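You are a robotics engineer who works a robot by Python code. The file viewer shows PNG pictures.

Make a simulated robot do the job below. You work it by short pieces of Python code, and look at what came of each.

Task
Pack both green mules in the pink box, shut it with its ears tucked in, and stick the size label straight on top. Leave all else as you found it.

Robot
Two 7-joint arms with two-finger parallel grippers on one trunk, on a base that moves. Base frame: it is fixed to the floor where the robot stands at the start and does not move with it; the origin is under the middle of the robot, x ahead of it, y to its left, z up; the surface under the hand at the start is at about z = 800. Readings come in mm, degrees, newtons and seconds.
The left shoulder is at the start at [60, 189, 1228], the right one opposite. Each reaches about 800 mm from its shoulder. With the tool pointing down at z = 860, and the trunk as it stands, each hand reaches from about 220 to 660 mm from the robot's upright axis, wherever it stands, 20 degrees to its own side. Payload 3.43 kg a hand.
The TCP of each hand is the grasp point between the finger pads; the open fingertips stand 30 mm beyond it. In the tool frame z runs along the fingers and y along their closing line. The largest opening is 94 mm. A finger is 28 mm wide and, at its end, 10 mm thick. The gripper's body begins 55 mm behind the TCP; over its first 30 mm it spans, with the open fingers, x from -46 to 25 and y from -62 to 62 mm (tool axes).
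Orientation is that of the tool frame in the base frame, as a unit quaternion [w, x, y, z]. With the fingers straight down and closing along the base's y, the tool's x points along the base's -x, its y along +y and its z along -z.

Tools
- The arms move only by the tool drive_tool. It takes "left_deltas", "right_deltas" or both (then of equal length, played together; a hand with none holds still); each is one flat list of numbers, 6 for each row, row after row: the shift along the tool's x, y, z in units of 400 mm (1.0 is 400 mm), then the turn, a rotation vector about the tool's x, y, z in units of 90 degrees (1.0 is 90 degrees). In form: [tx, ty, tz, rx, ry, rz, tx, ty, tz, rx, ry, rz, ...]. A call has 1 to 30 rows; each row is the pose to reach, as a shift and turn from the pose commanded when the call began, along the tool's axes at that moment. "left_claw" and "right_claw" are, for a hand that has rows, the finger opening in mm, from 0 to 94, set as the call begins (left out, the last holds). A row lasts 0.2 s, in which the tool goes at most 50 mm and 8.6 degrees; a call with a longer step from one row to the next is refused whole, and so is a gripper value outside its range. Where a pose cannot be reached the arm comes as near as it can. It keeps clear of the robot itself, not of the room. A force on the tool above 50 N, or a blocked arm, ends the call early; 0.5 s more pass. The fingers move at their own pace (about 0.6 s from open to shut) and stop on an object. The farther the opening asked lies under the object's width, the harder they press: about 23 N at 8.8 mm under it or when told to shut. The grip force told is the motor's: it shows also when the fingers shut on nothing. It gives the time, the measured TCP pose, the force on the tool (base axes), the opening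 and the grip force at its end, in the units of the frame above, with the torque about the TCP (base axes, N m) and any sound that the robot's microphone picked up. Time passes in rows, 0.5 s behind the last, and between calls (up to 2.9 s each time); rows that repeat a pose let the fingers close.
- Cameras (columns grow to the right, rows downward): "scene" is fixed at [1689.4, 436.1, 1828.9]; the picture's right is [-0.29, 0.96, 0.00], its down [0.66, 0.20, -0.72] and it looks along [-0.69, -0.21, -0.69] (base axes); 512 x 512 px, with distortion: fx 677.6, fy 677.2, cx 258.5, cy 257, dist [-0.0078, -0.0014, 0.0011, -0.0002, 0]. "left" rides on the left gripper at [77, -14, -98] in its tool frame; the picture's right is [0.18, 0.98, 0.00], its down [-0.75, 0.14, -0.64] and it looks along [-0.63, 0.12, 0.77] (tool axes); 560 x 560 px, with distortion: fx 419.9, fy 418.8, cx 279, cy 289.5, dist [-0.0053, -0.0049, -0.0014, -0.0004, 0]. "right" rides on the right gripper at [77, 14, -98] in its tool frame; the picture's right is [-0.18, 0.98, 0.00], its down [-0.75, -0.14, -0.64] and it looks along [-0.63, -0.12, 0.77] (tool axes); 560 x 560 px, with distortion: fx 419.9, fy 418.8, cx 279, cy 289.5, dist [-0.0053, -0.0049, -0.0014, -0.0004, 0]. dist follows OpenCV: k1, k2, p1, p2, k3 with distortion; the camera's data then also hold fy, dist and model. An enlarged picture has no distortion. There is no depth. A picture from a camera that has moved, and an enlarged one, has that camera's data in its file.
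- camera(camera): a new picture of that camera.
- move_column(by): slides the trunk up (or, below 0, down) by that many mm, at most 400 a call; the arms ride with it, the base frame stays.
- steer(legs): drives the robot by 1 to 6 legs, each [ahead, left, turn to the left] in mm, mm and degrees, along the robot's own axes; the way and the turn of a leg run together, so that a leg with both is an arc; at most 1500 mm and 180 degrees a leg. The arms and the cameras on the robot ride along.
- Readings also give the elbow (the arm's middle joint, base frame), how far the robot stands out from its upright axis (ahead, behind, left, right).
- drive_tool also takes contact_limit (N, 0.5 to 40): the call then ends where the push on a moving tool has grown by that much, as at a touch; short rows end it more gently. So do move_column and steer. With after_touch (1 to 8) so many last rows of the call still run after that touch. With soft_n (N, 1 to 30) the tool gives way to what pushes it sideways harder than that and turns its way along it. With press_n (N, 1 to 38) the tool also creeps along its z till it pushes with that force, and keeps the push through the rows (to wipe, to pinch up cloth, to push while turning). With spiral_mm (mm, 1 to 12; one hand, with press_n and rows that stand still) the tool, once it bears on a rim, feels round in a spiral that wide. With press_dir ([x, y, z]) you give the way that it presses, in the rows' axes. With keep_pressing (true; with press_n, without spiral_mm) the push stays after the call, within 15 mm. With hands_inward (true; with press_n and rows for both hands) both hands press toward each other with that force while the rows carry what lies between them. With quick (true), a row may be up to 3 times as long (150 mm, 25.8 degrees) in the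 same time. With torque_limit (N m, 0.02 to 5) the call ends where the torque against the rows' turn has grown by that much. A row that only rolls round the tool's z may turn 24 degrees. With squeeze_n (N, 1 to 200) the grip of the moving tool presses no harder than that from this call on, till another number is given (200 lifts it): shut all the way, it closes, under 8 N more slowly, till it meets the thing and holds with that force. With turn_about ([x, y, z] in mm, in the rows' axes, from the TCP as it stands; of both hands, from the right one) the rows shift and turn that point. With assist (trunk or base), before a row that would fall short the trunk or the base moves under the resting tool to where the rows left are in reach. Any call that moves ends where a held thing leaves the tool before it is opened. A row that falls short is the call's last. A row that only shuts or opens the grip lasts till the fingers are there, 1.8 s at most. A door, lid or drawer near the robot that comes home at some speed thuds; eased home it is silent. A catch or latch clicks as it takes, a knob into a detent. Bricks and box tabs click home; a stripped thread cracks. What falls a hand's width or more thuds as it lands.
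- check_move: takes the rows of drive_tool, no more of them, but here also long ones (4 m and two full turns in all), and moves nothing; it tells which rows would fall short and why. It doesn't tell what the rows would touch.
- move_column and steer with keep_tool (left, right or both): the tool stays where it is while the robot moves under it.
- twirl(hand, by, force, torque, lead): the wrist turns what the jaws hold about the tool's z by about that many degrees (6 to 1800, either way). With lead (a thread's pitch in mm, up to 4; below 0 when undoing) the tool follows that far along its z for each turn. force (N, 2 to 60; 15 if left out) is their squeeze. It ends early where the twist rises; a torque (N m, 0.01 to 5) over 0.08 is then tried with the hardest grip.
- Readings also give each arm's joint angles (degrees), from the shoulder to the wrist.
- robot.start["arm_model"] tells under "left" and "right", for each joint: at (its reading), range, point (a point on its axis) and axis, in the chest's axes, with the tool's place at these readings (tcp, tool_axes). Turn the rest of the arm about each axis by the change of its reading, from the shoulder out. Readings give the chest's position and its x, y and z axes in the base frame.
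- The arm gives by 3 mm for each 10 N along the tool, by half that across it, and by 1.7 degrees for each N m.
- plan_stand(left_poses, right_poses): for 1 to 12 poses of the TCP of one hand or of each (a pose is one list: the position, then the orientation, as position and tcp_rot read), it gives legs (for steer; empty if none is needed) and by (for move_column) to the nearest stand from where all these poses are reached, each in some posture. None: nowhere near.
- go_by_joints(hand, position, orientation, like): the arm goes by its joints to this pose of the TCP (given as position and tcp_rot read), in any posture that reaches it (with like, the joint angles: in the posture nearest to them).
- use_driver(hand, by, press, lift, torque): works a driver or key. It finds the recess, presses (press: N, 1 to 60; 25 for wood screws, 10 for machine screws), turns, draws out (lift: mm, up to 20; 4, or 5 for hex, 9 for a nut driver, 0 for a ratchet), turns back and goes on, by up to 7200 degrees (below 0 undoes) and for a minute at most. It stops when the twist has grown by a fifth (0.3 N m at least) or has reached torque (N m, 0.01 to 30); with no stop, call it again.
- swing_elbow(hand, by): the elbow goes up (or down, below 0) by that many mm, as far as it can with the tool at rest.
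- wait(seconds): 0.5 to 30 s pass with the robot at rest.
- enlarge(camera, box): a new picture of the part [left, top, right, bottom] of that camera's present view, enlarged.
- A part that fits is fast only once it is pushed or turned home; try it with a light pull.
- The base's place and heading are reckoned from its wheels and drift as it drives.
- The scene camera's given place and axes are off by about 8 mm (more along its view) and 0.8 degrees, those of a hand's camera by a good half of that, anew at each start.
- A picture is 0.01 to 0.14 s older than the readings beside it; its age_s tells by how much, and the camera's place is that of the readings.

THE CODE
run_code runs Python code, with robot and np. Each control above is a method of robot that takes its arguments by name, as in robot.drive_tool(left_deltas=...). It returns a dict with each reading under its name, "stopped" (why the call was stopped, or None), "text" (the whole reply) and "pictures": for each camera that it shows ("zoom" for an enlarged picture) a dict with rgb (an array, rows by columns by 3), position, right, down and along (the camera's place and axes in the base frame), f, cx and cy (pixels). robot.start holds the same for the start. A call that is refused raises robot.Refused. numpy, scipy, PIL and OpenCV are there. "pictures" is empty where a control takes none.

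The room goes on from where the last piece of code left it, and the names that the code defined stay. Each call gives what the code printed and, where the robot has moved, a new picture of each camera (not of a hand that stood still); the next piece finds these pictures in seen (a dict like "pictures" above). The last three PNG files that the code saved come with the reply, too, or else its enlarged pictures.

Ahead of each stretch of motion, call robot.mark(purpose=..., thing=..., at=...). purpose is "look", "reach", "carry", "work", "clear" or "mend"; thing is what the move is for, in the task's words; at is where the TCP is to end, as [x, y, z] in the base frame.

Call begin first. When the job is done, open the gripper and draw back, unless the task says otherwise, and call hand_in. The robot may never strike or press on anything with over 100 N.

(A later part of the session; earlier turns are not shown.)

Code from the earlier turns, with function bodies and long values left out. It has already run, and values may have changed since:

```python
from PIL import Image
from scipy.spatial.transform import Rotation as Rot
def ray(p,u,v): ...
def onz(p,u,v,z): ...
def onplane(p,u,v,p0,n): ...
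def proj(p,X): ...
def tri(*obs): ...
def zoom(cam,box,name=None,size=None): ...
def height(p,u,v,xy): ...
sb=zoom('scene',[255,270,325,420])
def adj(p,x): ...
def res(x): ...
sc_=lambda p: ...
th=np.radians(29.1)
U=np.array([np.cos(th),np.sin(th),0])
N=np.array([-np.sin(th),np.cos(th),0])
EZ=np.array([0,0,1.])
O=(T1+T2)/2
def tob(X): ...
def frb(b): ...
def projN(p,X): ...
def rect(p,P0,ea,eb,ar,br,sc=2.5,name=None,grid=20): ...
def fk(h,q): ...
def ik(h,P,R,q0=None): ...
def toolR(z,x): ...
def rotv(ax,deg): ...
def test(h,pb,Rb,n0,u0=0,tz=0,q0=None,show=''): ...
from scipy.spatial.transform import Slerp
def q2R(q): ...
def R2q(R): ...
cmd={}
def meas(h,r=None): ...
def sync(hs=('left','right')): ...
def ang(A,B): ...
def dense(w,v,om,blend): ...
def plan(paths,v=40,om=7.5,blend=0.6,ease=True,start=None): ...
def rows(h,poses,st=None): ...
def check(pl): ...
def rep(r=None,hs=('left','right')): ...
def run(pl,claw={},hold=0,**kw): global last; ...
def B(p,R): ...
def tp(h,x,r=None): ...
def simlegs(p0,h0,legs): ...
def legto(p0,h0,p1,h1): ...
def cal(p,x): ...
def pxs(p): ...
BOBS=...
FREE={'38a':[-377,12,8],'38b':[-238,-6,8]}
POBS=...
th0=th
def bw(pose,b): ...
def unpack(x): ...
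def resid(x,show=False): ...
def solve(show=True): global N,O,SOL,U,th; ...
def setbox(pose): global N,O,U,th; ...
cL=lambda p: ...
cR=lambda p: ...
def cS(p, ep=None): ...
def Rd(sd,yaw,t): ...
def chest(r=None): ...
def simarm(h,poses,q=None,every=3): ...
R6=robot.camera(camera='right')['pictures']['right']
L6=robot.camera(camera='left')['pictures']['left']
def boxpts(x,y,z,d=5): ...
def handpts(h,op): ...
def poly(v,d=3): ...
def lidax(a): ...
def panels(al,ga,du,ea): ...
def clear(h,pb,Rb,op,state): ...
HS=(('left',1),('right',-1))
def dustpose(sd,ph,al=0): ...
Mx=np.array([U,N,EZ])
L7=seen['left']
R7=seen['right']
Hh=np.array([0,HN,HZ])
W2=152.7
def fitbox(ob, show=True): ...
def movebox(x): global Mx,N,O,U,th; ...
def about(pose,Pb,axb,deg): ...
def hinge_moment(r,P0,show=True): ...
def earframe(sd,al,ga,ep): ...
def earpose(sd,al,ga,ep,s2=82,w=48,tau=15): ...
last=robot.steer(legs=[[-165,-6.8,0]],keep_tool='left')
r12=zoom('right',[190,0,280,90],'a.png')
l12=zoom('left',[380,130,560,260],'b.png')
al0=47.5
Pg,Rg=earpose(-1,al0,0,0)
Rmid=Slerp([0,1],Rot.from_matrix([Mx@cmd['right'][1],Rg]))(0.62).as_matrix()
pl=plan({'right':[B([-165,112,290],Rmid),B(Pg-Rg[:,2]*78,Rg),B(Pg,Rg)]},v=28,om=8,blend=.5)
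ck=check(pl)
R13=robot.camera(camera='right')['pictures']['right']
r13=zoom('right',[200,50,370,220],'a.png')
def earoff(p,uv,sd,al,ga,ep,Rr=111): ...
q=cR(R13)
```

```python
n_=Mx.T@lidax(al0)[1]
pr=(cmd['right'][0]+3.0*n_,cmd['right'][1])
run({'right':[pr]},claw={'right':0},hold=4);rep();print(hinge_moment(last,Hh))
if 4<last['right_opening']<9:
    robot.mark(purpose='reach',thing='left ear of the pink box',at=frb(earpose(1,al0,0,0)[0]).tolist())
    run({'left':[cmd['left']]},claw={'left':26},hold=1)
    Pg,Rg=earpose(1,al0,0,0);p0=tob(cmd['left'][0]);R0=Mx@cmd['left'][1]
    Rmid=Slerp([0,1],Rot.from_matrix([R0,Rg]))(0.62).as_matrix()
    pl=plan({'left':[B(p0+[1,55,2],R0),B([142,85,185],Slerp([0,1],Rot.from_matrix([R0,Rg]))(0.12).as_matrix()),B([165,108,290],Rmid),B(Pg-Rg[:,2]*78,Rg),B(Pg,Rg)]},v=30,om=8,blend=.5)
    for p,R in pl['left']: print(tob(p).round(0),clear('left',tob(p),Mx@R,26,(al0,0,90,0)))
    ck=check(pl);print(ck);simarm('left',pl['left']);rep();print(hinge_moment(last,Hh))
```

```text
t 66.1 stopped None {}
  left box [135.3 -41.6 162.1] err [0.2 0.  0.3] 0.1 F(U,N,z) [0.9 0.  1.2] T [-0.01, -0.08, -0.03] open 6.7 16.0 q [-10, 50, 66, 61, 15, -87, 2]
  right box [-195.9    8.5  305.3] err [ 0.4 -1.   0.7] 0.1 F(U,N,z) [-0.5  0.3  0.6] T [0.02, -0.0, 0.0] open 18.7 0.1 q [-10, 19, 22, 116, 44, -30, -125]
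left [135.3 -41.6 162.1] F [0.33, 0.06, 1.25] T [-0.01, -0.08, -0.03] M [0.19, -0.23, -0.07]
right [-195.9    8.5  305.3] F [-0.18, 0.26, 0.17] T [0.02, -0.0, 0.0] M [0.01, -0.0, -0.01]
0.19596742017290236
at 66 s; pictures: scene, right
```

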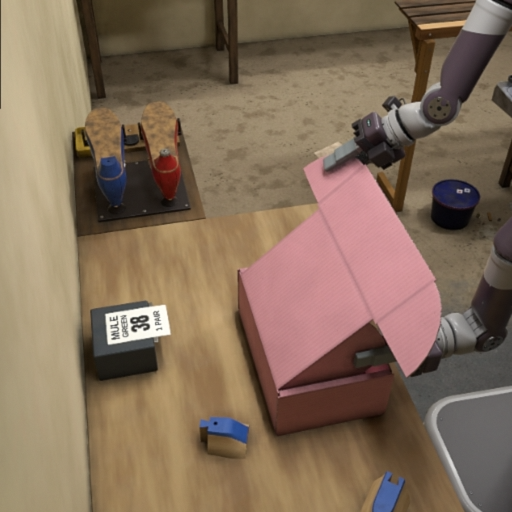

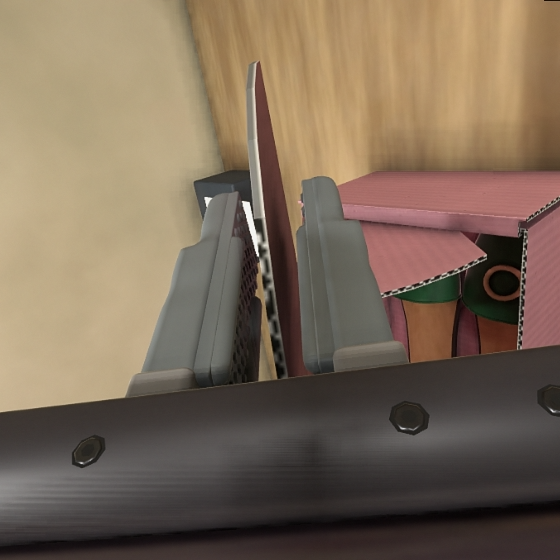

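```python
last=robot.wait(seconds=0.8);rep();print(hinge_moment(last,Hh))
```

```text
t 67.6 stopped None {}
  left box [135.2 -41.6 162.1] err [ 0.1 -0.1  0.3] 0.1 F(U,N,z) [ 1.3 -0.6  1. ] T [-0.02, -0.07, -0.01] open 6.7 16.1 q [-10, 50, 66, 61, 15, -87, 2]
  right box [-196.5    8.4  305.7] err [-0.1 -1.4  1.1] 0.2 F(U,N,z) [-2.5  0.3 -0.4] T [-0.04, -0.01, 0.01] open 7.0 9.1 q [-10, 19, 22, 116, 44, -30, -125]
left [135.2 -41.6 162.1] F [0.78, 0.41, 0.64] T [-0.02, -0.07, -0.01] M [0.07, -0.12, -0.08]
right [-196.5    8.4  305.7] F [-1.74, 0.37, 0.08] T [-0.04, -0.01, 0.01] M [-0.09, -0.33, 0.3]
-0.027753486592246815
at 68 s; pictures: scene, right
```

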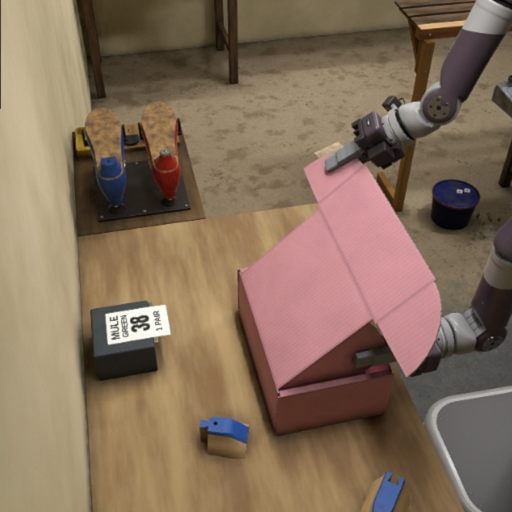

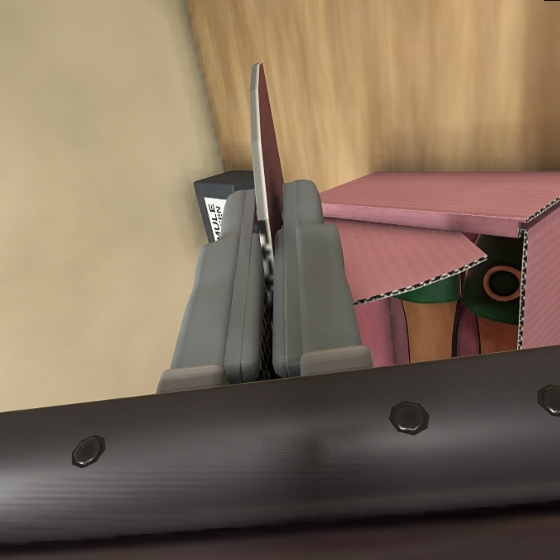

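```python
Pg,Rg=earpose(1,al0,0,0);p0=tob(cmd['left'][0]);R0=Mx@cmd['left'][1];SL=Slerp([0,1],Rot.from_matrix([R0,Rg]))
pl=plan({'left':[B(p0+[1,60,2],R0),B([142,88,185],SL(0.12).as_matrix()),B([165,108,290],SL(.62).as_matrix()),B(Pg-Rg[:,2]*78,Rg),B(Pg,Rg)]},v=30,om=8,blend=.5)
worst=99
for p,R in pl['left']:
    c=clear('left',tob(p),Mx@R,28,(al0,0,90,0));print(tob(p).round(0),c);worst=min([worst]+list(c.values()))
ck=check(pl);print(ck)
if 'every row' in ck and worst>=7:
    robot.mark(purpose='reach',thing='left ear of the pink box',at=frb(Pg).tolist())
    pl['left']=[cmd['left']]*2+pl['left']
    run(pl,claw={'left':28},hold=2);rep();print(hinge_moment(last,Hh))
    L14=robot.camera(camera='left')['pictures']['left'];s14=zoom('scene',[230,140,450,440],'a.png')
```

```text
[135. -24. 162.] {'fingers-dust': 12}
[136.   4. 164.] {'fingers-dust': 13}
[137.  31. 168.] {'fingers-dust': 21}
[140.  58. 176.] {}
[142.  81. 185.] {}
[145.  90. 199.] {}
[148.  93. 214.] {}
[152.  96. 229.] {}
[155.  99. 243.] {}
[158. 102. 258.] {}
[161. 105. 273.] {}
[164. 106. 288.] {}
[167. 100. 301.] {}
[169.  92. 314.] {}
[171.  84. 327.] {'fingers-ear': 18}
[173.  75. 339.] {'fingers-ear': 16}
[175.  66. 350.] {'fingers-ear': 17}
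[180.  51. 346.] {'fingers-ear': 14}
[187.  32. 329.] {'fingers-ear': 14}
[193.  16. 314.] {'fingers-ear': 14, 'body-flap': 22}
[196.   7. 307.] {'fingers-ear': 14, 'body-flap': 11, 'body-ear': 16}
every row is in reach
t 73.0 stopped None {}
  left box [195.6   5.3 307.3] err [ 1.  -1.9  0.4] 0.2 F(U,N,z) [-0.1  0.2  0.2] T [0.0, 0.04, -0.01] open 27.9 0.0 q [-7, 16, 24, 118, 46, -31, -124]
  right box [-196.1    8.7  305.5] err [ 0.1 -0.9  0.9] 0.2 F(U,N,z) [-0.3  1.3  2.9] T [-0.12, -0.03, -0.02] open 7.1 8.2 q [-10, 19, 22, 116, 45, -30, -125]
left [195.6   5.3 307.3] F [0.27, -0.46, -0.18] T [0.0, 0.04, -0.01] M [0.05, 0.13, -0.16]
right [-196.1    8.7  305.5] F [-0.77, 1.21, 2.36] T [-0.12, -0.03, -0.02] M [0.15, 0.29, -0.1]
0.20078212928933045
at 73 s; pictures: scene, left, a.png
```

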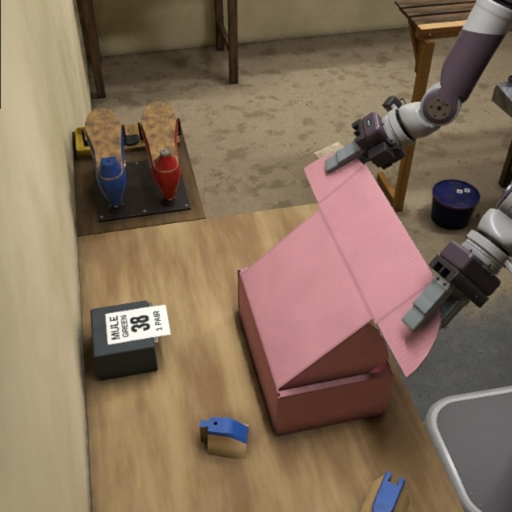

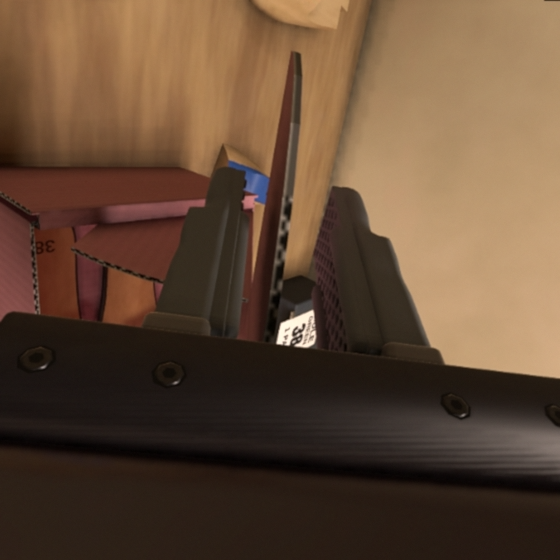

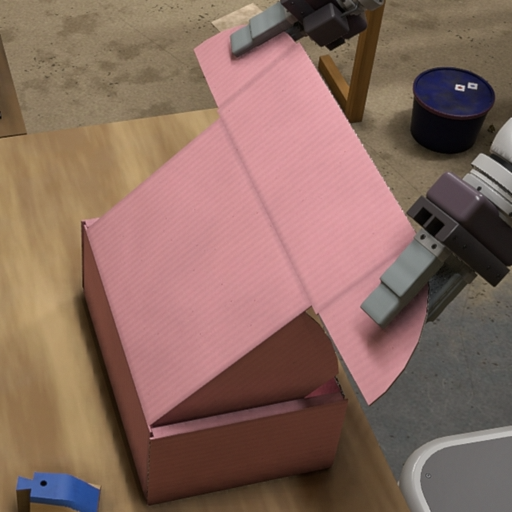

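```python
l14a=zoom('left',[0,160,90,250],'a.png');l14b=zoom('left',[215,160,305,250],'b.png');r14=zoom('right',[470,170,560,260],'c.png')
for uv in [(296,54),(297,80),(295,122),(287,198),(281,250),(272,330)]: print(uv,earoff(cL(L14),uv,1,al0,0,0))
P14={h:meas(h) for h in cmd}
```

```text
(296, 54) [107.7  26.9  -1.5]
(297, 80) [98.4 51.3 -1.6]
(295, 122) [86.8 69.2 -1.5]
(287, 198) [68.5 87.3 -1.7]
(281, 250) [56.6 95.5 -1.6]
(272, 330) [ 37.5 104.5  -1. ]
at 73 s; pictures: a.png, b.png, c.png
```

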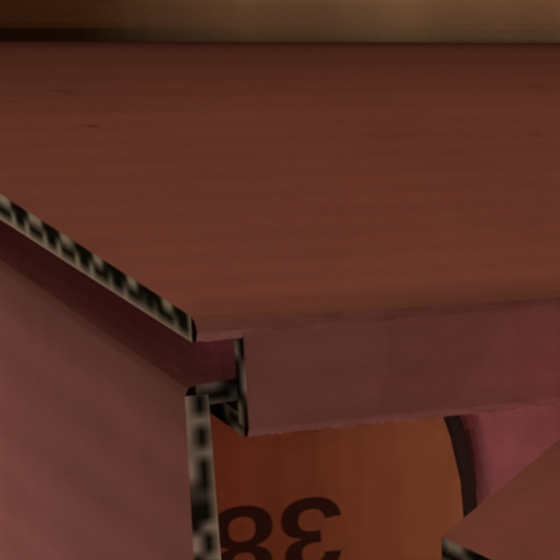

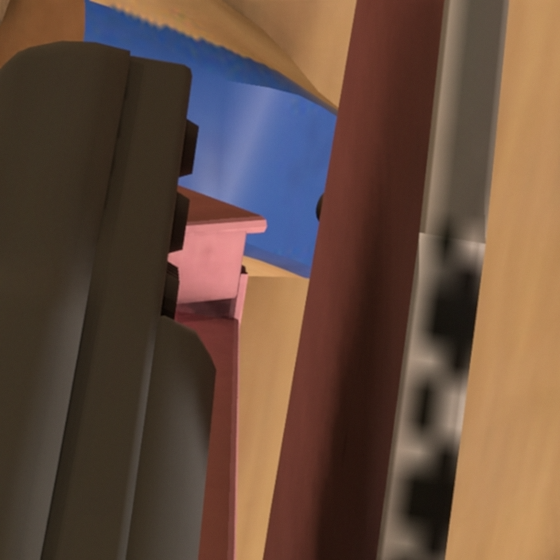

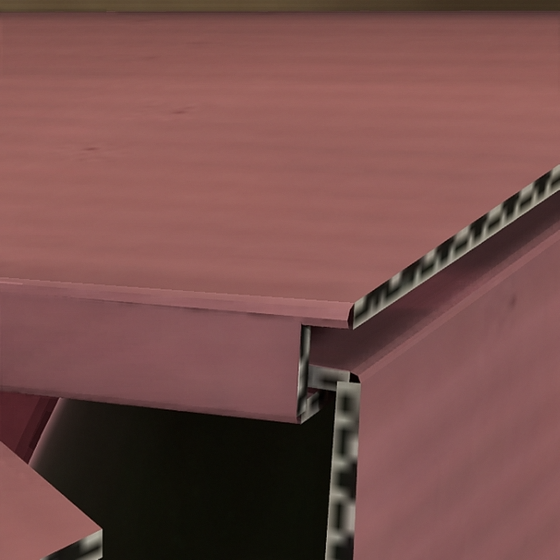

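```python
s14a=zoom('scene',[295,125,380,210],'a.png');s14b=zoom('scene',[365,290,450,385],'b.png');s14c=zoom('scene',[265,355,405,440],'c.png')
```

```text
at 73 s; pictures: a.png, b.png, c.png
```

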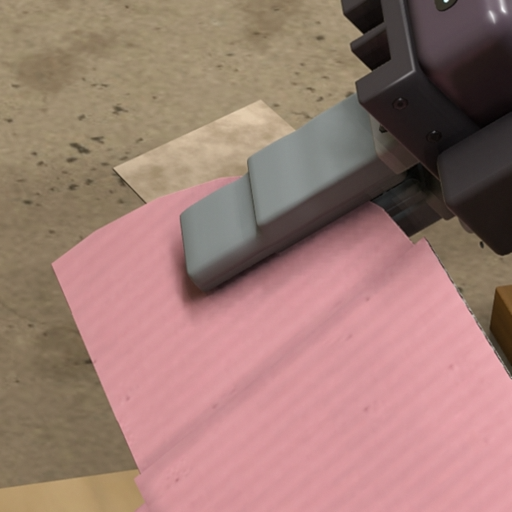

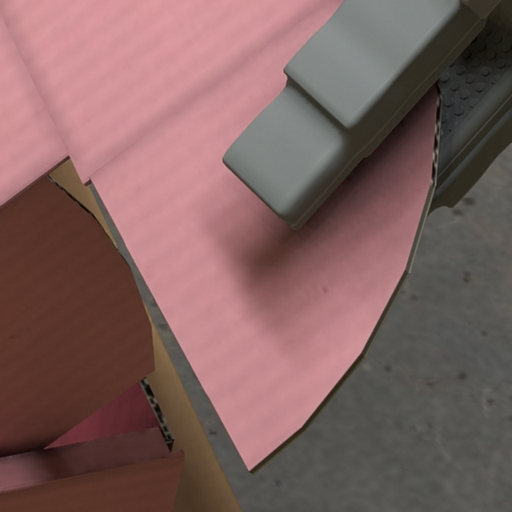

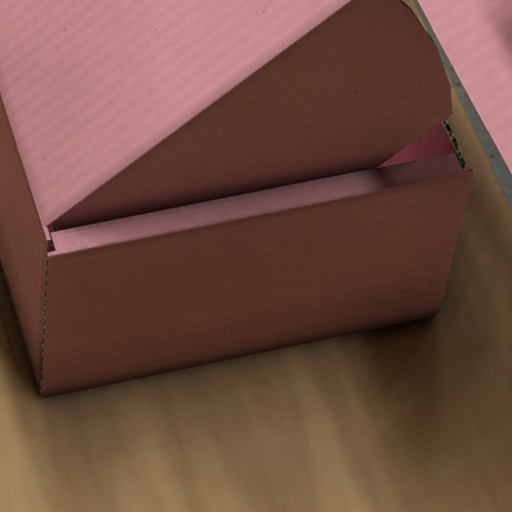

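```python
NE=4 # 0 start, 1 first stand, 2 box now (start frame), 3 box now (present frame)
zt=114/115
BOBS+=[('left',l14a,3,(1,0,zt),(193,318)),('left',l14b,3,(1,1,zt),(266,221)),('right',r14,3,(-1,0,zt),(354,304)),('right',r13,3,(-1,1,zt),(332,496)),('right',r12,3,(-1,0,zt),(200,267)),('left',l12,3,(1,0,zt),(284,349)),
 ('scene',s14c,2,(1,0,zt),(472,171)),('scene',s14c,2,(1,0,0),(435,316)),('scene',s14c,2,(1,1,0),(43,397)),('scene',s14c,2,(1,1,zt),(48,254)),('scene',s14,2,(-1,1,1),(82,221))]
FREE['dL']=[243.5,-200.8,201];FREE['dR']=[-243.5,-200.8,201]
POBS+=[('left',L6,1,'dL',(320.5,97)),('left',L7,1,'dL',(332,168)),('scene',sb,0,'dL',(254,491)),('right',R6,1,'dR',(240,105)),('right',R7,1,'dR',(227,183))]
HOBS=[(s14a,P14['right'],[13,-13,29.5],(181,216)),(s14a,P14['right'],[-13,-13,29.5],(198,278)),(s14b,P14['left'],[-13,23.5,29.5],(224,162)),(s14b,P14['left'],[13,23.5,29.5],(290,222))]
_res0=resid
def resid(x,show=False):
    r=list(_res0(x,show));d=unpack(x);a,b=d['pose'][3],d['pose'][2];Rz=rotv(EZ,b[2]-a[2])
    for p,(P,R),xt,uv in HOBS:
        X=bw(b,[0,0,0])+Rz@(P+R@np.array(xt)-bw(a,[0,0,0]));e=(proj(cal(p,d['scene']),X)-uv)/pxs(p);r+=list(e/0.6)
        if show:print('H',e)
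    return np.array(r)
oldSOL=SOL;oldbox=(O.copy(),th)
solve()
print('new box origin in the old box frame',tob(bw(SOL['pose'][3],[0,0,0])),np.degrees(th0-th)+SOL['pose'][3][2])
```

```text
F left [1.6 1.8]
F left [0.7 1. ]
F left [0.3 2.1]
F left [-0.3  1.5]
F right [-0.2 -1.7]
F right [ 0.4 -0.9]
F right [ 0.9 -1.1]
F right [ 0.5 -0.9]
B right 1 (-1, 0, 1) [-0.6  0.4]
B right 1 (-1, 0, 0) [-1.6 -2.7]
B right 1 (-1, 1, 1) [ 0.7 -1.3]
B left 1 (1, 0, 1) [-1.3  2. ]
B left 1 (1, 1, 1) [3.9 0.2]
B left 0 (-1, 0, 0) [-1.  -2.3]
B scene 0 (1, 0, 0) [-0.   0.2]
B scene 0 (1, 0, 1) [ 0. -0.]
B scene 0 (1, 1, 0) [0.2 0.3]
B scene 0 (-1, 0, 1) [0.1 0.2]
B left 3 (1, 0, 0.991304347826087) [-1.7 -0.8]
B left 3 (1, 1, 0.991304347826087) [-3.1 -4.1]
B right 3 (-1, 0, 0.991304347826087) [-0.4  3.9]
B right 3 (-1, 1, 0.991304347826087) [1.8 1.6]
B right 3 (-1, 0, 0.991304347826087) [-1.7  4. ]
B left 3 (1, 0, 0.991304347826087) [-1.2 -2.3]
B scene 2 (1, 0, 0.991304347826087) [-0.2  0.2]
B scene 2 (1, 0, 0) [ 0.1 -0.2]
B scene 2 (1, 1, 0) [-0.1 -0. ]
B scene 2 (1, 1, 0.991304347826087) [0.4 0.2]
B scene 2 (-1, 1, 1) [ 0.1 -0.1]
P left 38a [0.  0.1]
P scene 38a [-0.  -0.1]
P left 38b [-0.1  0.5]
P right 38b [-0.  -0.9]
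P right 38b [-0.1  0.2]
P left dL [1.5 3. ]
P left dL [-0.3 -1.9]
P scene dL [-0.3 -1. ]
P right dR [ 0.2 -1.3]
P right dR [-0.   0.7]
S [ 0.  -0.5]
S [-0.8 -0.3]
S [ 0.1 -0.6]
S [-0.3 -0.6]
H [0.4 0.4]
H [-0.5  0.2]
H [0. 0.]
H [-1.  -0.5]
left [-2.14, 1.76, -0.35, -0.83, 0.32, 0.22]
right [1.48, -2.6, 4.81, -0.23, -0.15, 0.22]
scene [2.05, 0.29, -13.48, 0.36, 0.91, -0.23]
fg [0.11, 1.49, 1.81]
dim [305.47, 200.37, 116.37]
pose [[7.25, 1.67, 0.18], [2.73, 2.84, -0.04], [6.15, 8.43, 0.92], [2.71, 10.21, 0.28]]
free {'38a': array([-377.8,   10. ,    7.4]), '38b': array([-234.2,  -10.5,    6.9]), 'dL': array([ 241.2, -201.5,  202.4]), 'dR': array([-242.5, -198.7,  199.4])}
new box origin in the old box frame [ 0.8 -1.4  0. ] 0.14039981778348332
at 73 s; pictures: none, as the robot has not moved
```

```python
SOL=oldSOL;NE=2;movebox([0.5,-1,0.1])
n_=Mx.T@lidax(al0)[1]
robot.mark(purpose='reach',thing='left ear of the pink box',at=(cmd['left'][0]+3.2*n_).tolist())
run({'left':[(cmd['left'][0]+3.2*n_,cmd['left'][1])]},claw={'left':0},hold=6,squeeze_n=12);rep();print(hinge_moment(last,Hh))
```

```text
t 74.5 stopped None {}
  left box [194.8   8.8 304.9] err [ 0.3 -1.5  0.4] 0.2 F(U,N,z) [-0.6 -0.   0.7] T [-0.08, 0.01, -0.04] open 6.8 20.4 q [-7, 16, 24, 118, 45, -32, -123]
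  right box [-196.6   10.   305.6] err [ 0.1 -1.   1. ] 0.2 F(U,N,z) [-0.5  1.   2.8] T [-0.0, -0.02, -0.06] open 7.1 8.4 q [-10, 19, 22, 116, 45, -30, -125]
left [194.8   8.8 304.9] F [-0.44, 0.08, -0.11] T [-0.08, 0.01, -0.04] M [-0.12, -0.05, 0.07]
right [-196.6   10.   305.6] F [-0.56, 0.78, 2.26] T [-0.0, -0.02, -0.06] M [0.33, 0.32, -0.09]
0.20661376371815945
at 75 s; pictures: scene, left
```

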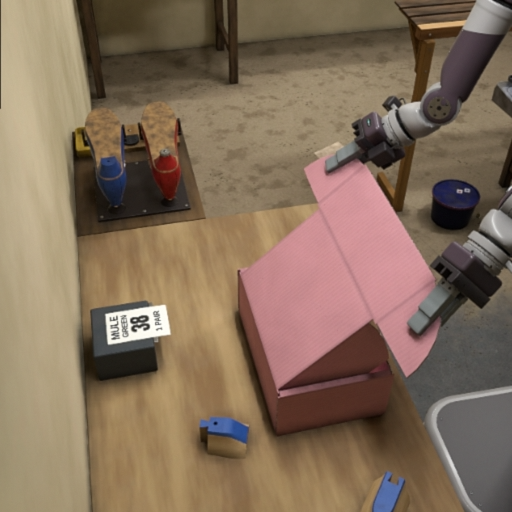

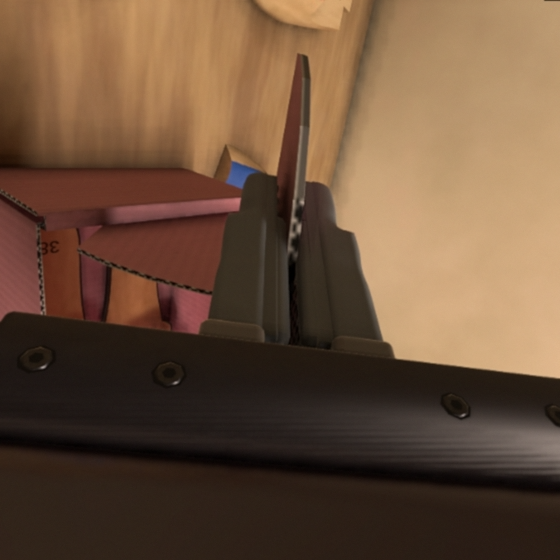

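```python
sync();al0=48.0
def earT(sd,st):
    F,d2,wv=earframe(sd,*st);return frb(F),Mx.T@np.c_[d2,wv,np.cross(d2,wv)]
GR={}
def regrip(st):
    for h,sd in HS:
        F,A=earT(sd,st);GR[h]=(A.T@(cmd[h][0]-F),A.T@cmd[h][1])
def handat(h,sd,st):
    F,A=earT(sd,st);return F+A@GR[h][0],A@GR[h][1]
regrip((al0,0,0));print(GR['left'][0],GR['right'][0])
def chain(s0,s1,n,ease=False):
    f=np.linspace(0,1,n+1)[1:]
    if ease: f=0.5-0.5*np.cos(np.pi*f)
    return {h:[handat(h,sd,np.array(s0)*(1-a)+np.array(s1)*a) for a in f] for h,sd in HS}
def forces(r=None):
    r=r or last
    return {h:(Mx@np.array(r.get(h+'_mean force',r[h+'_wrist_force']))).round(1) for h in('left','right')}
pa=chain((al0,0,0),(64,0,45),8);pb=chain((64,0,45),(80,0,90),8)
ck=check({h:pa[h]+pb[h] for h in pa});print(ck)
robot.mark(purpose='work',thing='ears of the pink box',at=pb['left'][-1][0].tolist())
if 'every row' in ck:
    run(pa);rep()
    if not last['stopped'] and max(np.linalg.norm(f) for f in forces().values())<10:
        run(pb,hold=3);rep();print(hinge_moment(last,Hh))
```

```text
[81.7 47.1 -0.1] [83.  48.9 -0.1]
every row is in reach
t 76.5 stopped None {}
  left box [180.9  67.6 208.9] err [-0.3  0.1 -1. ] 0.4 F(U,N,z) [4.8 1.1 2.4] T [-0.11, 0.05, 0.12] open 6.8 20.0 q [-9, 18, 50, 114, 24, -56, -50]
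  right box [-182.2   69.3  208.6] err [-0.   0.1 -0.5] 0.2 F(U,N,z) [-2.7 -1.9 -0.1] T [-0.09, 0.0, -0.05] open 7.1 9.0 q [-12, 21, 48, 113, 21, -54, -51]
t 78.9 stopped None {}
  left box [148.1  87.4 117.8] err [-0.8  2.  -0.9] 0.4 F(U,N,z) [ 3.2 -2.   0.9] T [-0.05, 0.05, 0.13] open 6.8 19.9 q [-11, 38, 68, 92, 12, -83, 4]
  right box [-148.4   87.9  116.4] err [-1.2  0.4 -0.7] 0.3 F(U,N,z) [-3.6  0.4 -0.5] T [-0.02, -0.05, -0.05] open 7.1 8.5 q [-12, 41, 64, 92, 8, -82, 3]
left [148.1  87.4 117.8] F [0.48, -1.83, 1.42] T [-0.05, 0.05, 0.13] M [0.36, -0.16, -0.28]
right [-148.4   87.9  116.4] F [-1.99, 0.72, 0.35] T [-0.02, -0.05, -0.05] M [0.08, 0.0, 0.42]
0.44626416356357795
at 79 s; pictures: scene, right, left
```

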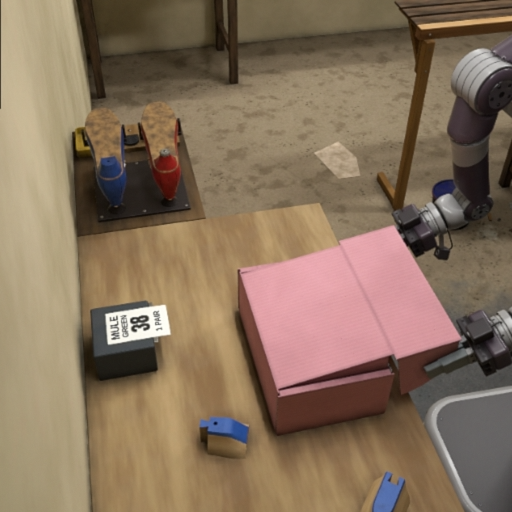

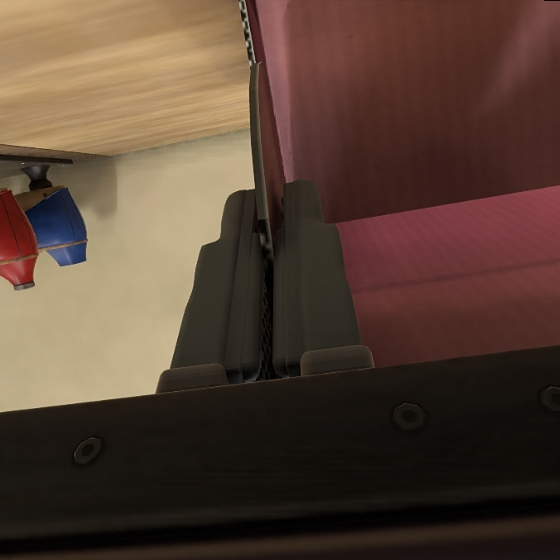

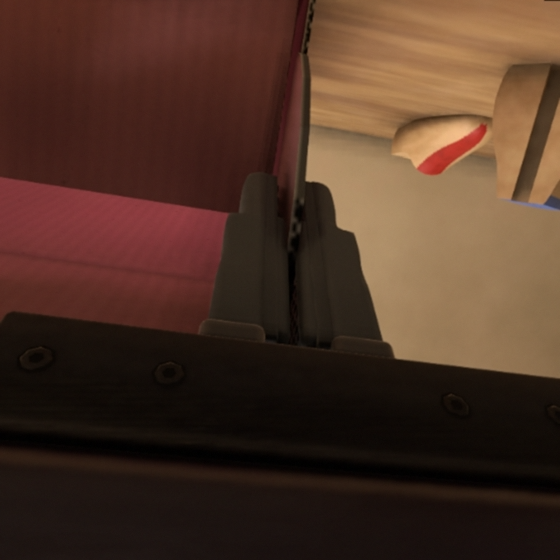

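```python
def bright(p,g=0.55):
    return (255*(p['rgb']/255.)**g).astype(np.uint8)
def look2(rb=[215,0,315,100],lb_=[255,0,355,100],n1='a.png',n2='b.png'):
    a=zoom('right',rb);b=zoom('left',lb_)
    Image.fromarray(bright(a)).resize((840,840),Image.BICUBIC).save(n1);Image.fromarray(bright(b)).resize((840,840),Image.BICUBIC).save(n2);return a,b
r15,l15=look2([215,20,315,120],[255,10,355,110]);s15=zoom('scene',[350,330,450,430],'c.png')
```

```text
at 79 s; pictures: a.png, b.png, c.png
```

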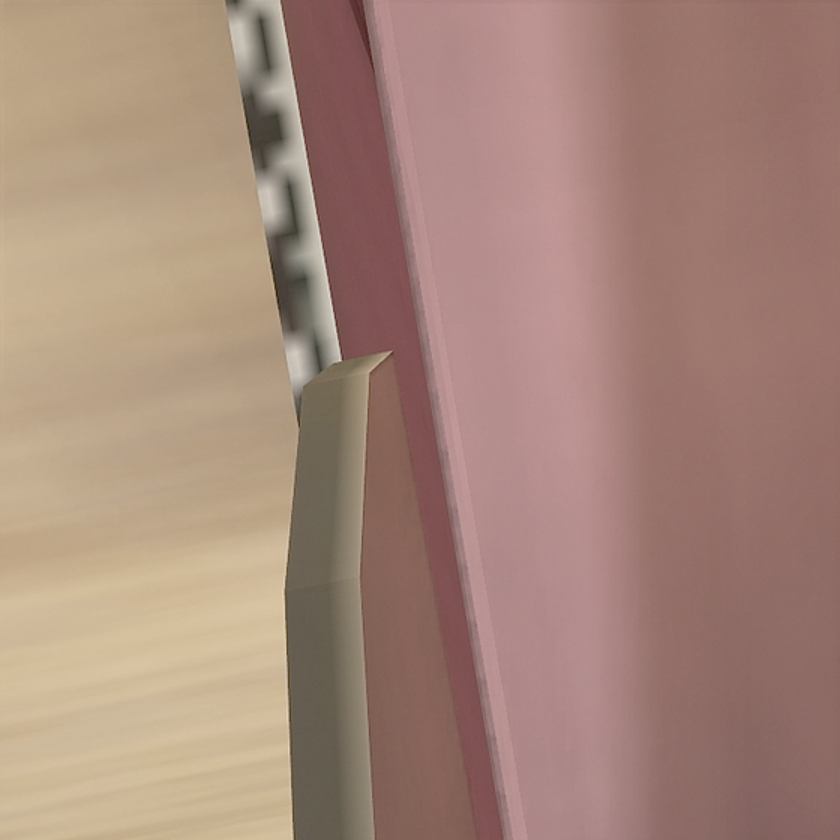

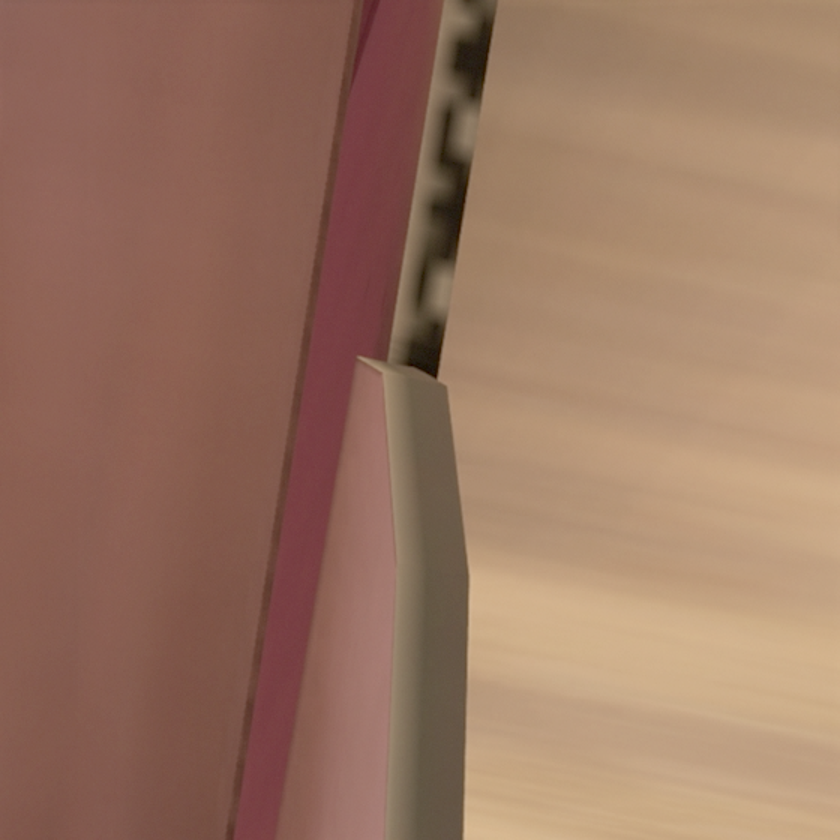

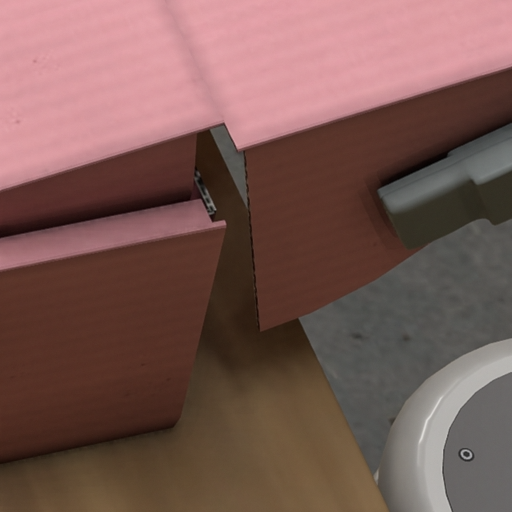

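```python
def atN(p,uv,n,k=2/3): return tob(onplane(p,(uv[0]+.5)*k-.5,(uv[1]+.5)*k-.5,frb([0,n,0]),N))
print('tip from the scene',tob(onplane(cS(s15),260,331,frb([149,0,0]),U)),'hinge',tob(onplane(cS(s15),240,149,frb([148,0,0]),U)),'corner',tob(onplane(cS(s15),225,223,frb([W2,0,0]),U)))
q=cR(r15);print('R ear inner',atN(q,(393,351),22),atN(q,(478,838),17),'ear outer',atN(q,(335,364),22),'slot outer',atN(q,(283,0),0),atN(q,(341,360),0),'slot inner',atN(q,(363,0),-1.2),atN(q,(424,400),-1.2),atN(q,(502,838),-1.2))
q=cL(l15);print('L ear inner',atN(q,(357,356),22),atN(q,(275,838),17),'ear outer',atN(q,(412,367),22),'slot outer',atN(q,(443,0),0),atN(q,(388,360),0),'slot inner',atN(q,(362,0),-1.2),atN(q,(303,400),-1.2),atN(q,(238,838),-1.2))
```

```text
tip from the scene [149.   26.6  43.3] hinge [148.    2.5 148.9] corner [152.7   0.6 116.5]
R ear inner [-146.5   22.    42. ] [-146.7   17.    63.3] ear outer [-149.3   22.    42. ] slot outer [-150.5    0.    18.8] [-150.8   -0.    36.1] slot inner [-146.5   -1.2   19.3] [-146.8   -1.2   38.5] [-146.6   -1.2   60.9]
L ear inner [146.2  22.   43.8] [146.3  17.   65.1] ear outer [148.9  22.   43.8] slot outer [149.3   0.   20.5] [149.4  -0.   37.8] slot inner [145.1  -1.2  20.9] [145.3  -1.2  40.2] [145.4  -1.2  62.6]
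at 79 s; pictures: none, as the robot has not moved
```

```python
LL=202.0;regrip((80,0,90))
EP={'left':90.0,'right':90.0};ST=np.array([80.,0.])
def go_state(al,ga,epl=None,epr=None,n=4,hold=2,**kw):
    global ST
    e1={'left':EP['left'] if epl is None else epl,'right':EP['right'] if epr is None else epr};f=np.linspace(0,1,n+1)[1:]
    pl={h:[handat(h,sd,(*(ST*(1-a)+np.array([al,ga])*a),EP[h]*(1-a)+e1[h]*a)) for a in f] for h,sd in HS}
    run(pl,hold=hold,**kw)
    if not last['stopped']: ST=np.array([al,ga],float);EP.update(e1)
    rep();print(forces())
robot.mark(purpose='work',thing='ears of the pink box',at=handat('left',1,(89.5,17,90))[0].tolist())
go_state(89,3.5,epr=89.5,n=5,hold=3)
r16,l16=look2([215,20,315,120],[255,10,355,110]);s16=zoom('scene',[350,340,450,440],'c.png')
```

```text
t 80.6 stopped None {}
  left box [148.1  79.5  68.4] err [ 0.1  0.4 -0.6] 0.2 F(U,N,z) [ 1.7 -1.7 -0.1] T [-0.01, -0.02, 0.26] open 6.8 19.7 q [-11, 60, 70, 70, 13, -96, 4]
  right box [-147.6   78.5   65.8] err [ 1.3 -1.6 -1.3] 0.3 F(U,N,z) [-1.9  0.1 -0.2] T [0.08, 0.05, -0.04] open 7.0 9.0 q [-13, 61, 65, 72, 9, -95, 3]
{'left': array([ 1.3, -1.8,  0.7]), 'right': array([-0.7, -0.7,  0.2])}
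at 81 s; pictures: scene, right, left, a.png, b.png, c.png
```

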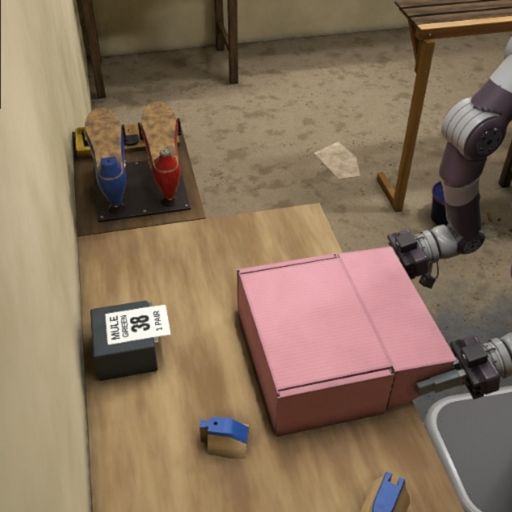

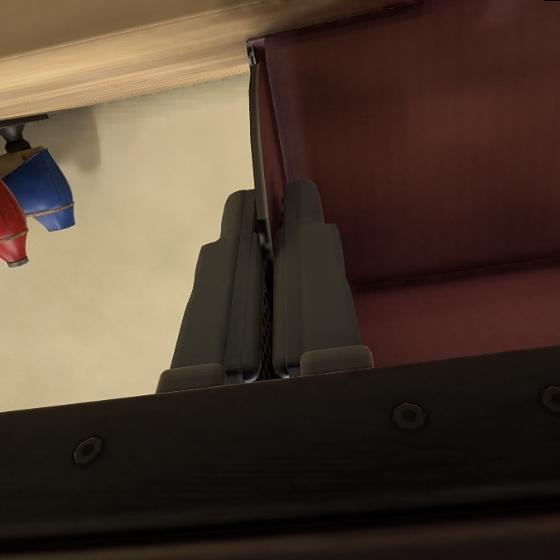

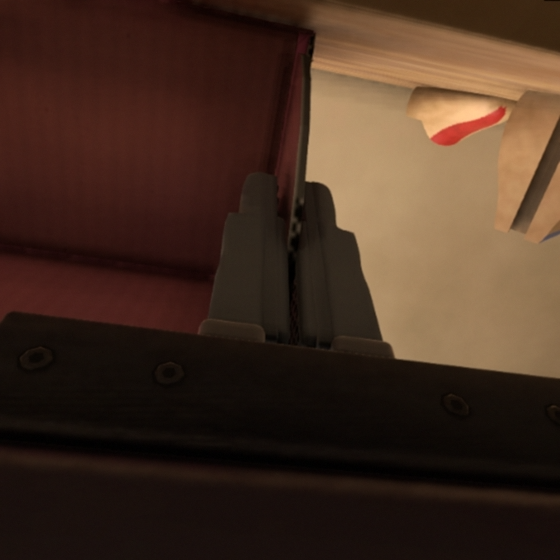

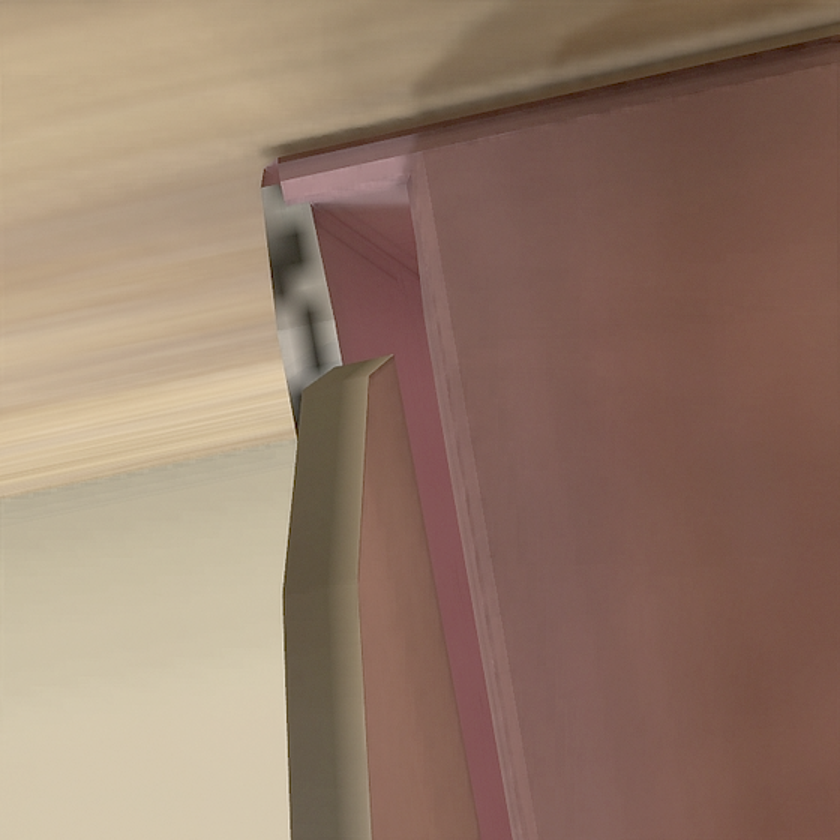

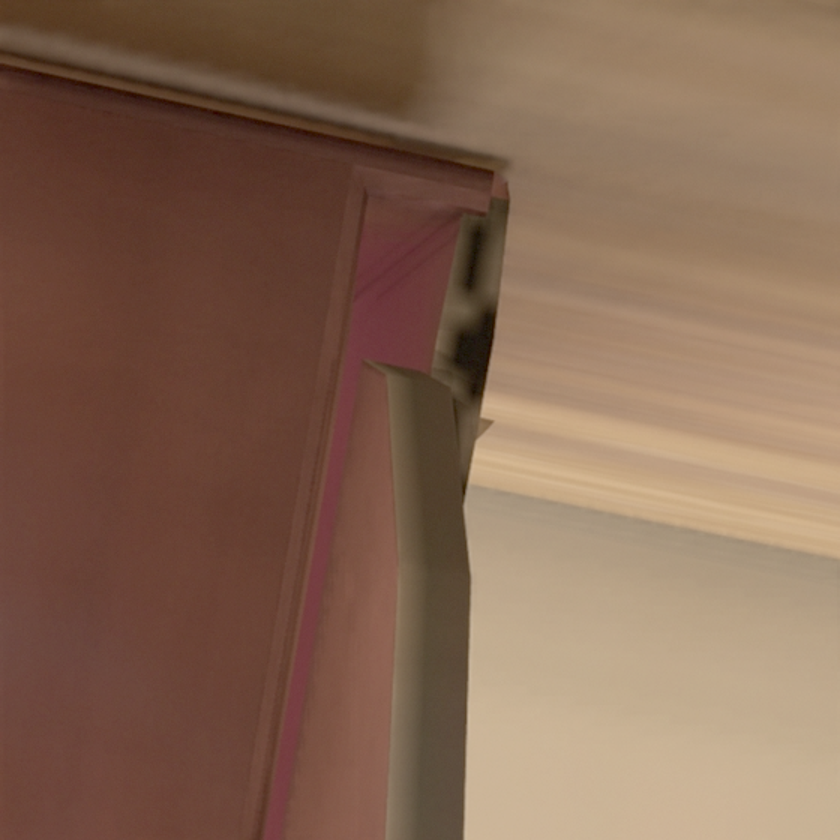

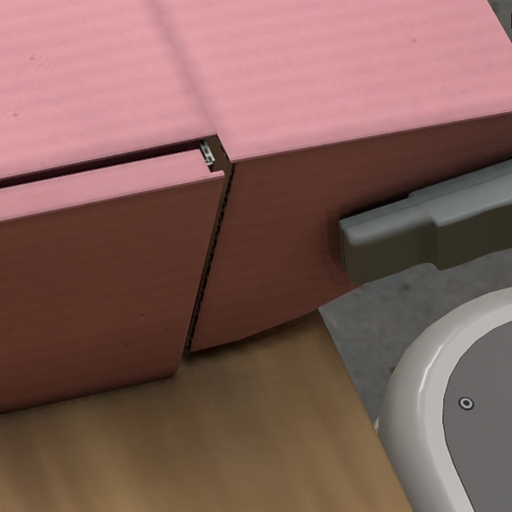

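```python
go_state(89.3,4,epl=89.9,epr=89.85,n=1,hold=0)
go_state(89.6,11,n=5,hold=3)
r17,l17=look2([215,20,315,120],[255,10,355,110]);s17=zoom('scene',[350,340,450,440],'c.png')
```

```text
t 81.3 stopped None {}
  left box [149.1  79.6  67.3] err [0.5 1.5 0.4] 0.5 F(U,N,z) [2.2 0.2 1.7] T [0.12, 0.05, 0.1] open 6.8 20.0 q [-11, 61, 69, 69, 14, -97, 4]
  right box [-148.2   80.4   64.4] err [-0.7  0.3 -0.6] 0.2 F(U,N,z) [-1.7 -1.2 -0.4] T [0.01, 0.0, -0.06] open 7.0 7.9 q [-13, 63, 65, 70, 10, -96, 3]
{'left': array([2.2, 0.2, 1.7]), 'right': array([-1.7, -1.2, -0.4])}
t 83.0 stopped None {}
  left box [148.8  72.6  55.5] err [ 0.2  1.6 -0.9] 0.3 F(U,N,z) [ 0.8 -0.8  3.9] T [0.05, 0.03, 0.1] open 6.8 20.1 q [-11, 70, 67, 60, 14, -102, 4]
  right box [-147.8   72.6   53.8] err [-0.2  0.2 -0.6] 0.2 F(U,N,z) [-0.7 -0.1  0.3] T [-0.15, 0.02, -0.07] open 7.1 8.7 q [-12, 72, 63, 61, 10, -101, 2]
{'left': array([ 1.5, -0.3,  2.8]), 'right': array([-0.7,  0.1,  0. ])}
at 83 s; pictures: scene, right, left, a.png, b.png, c.png
```

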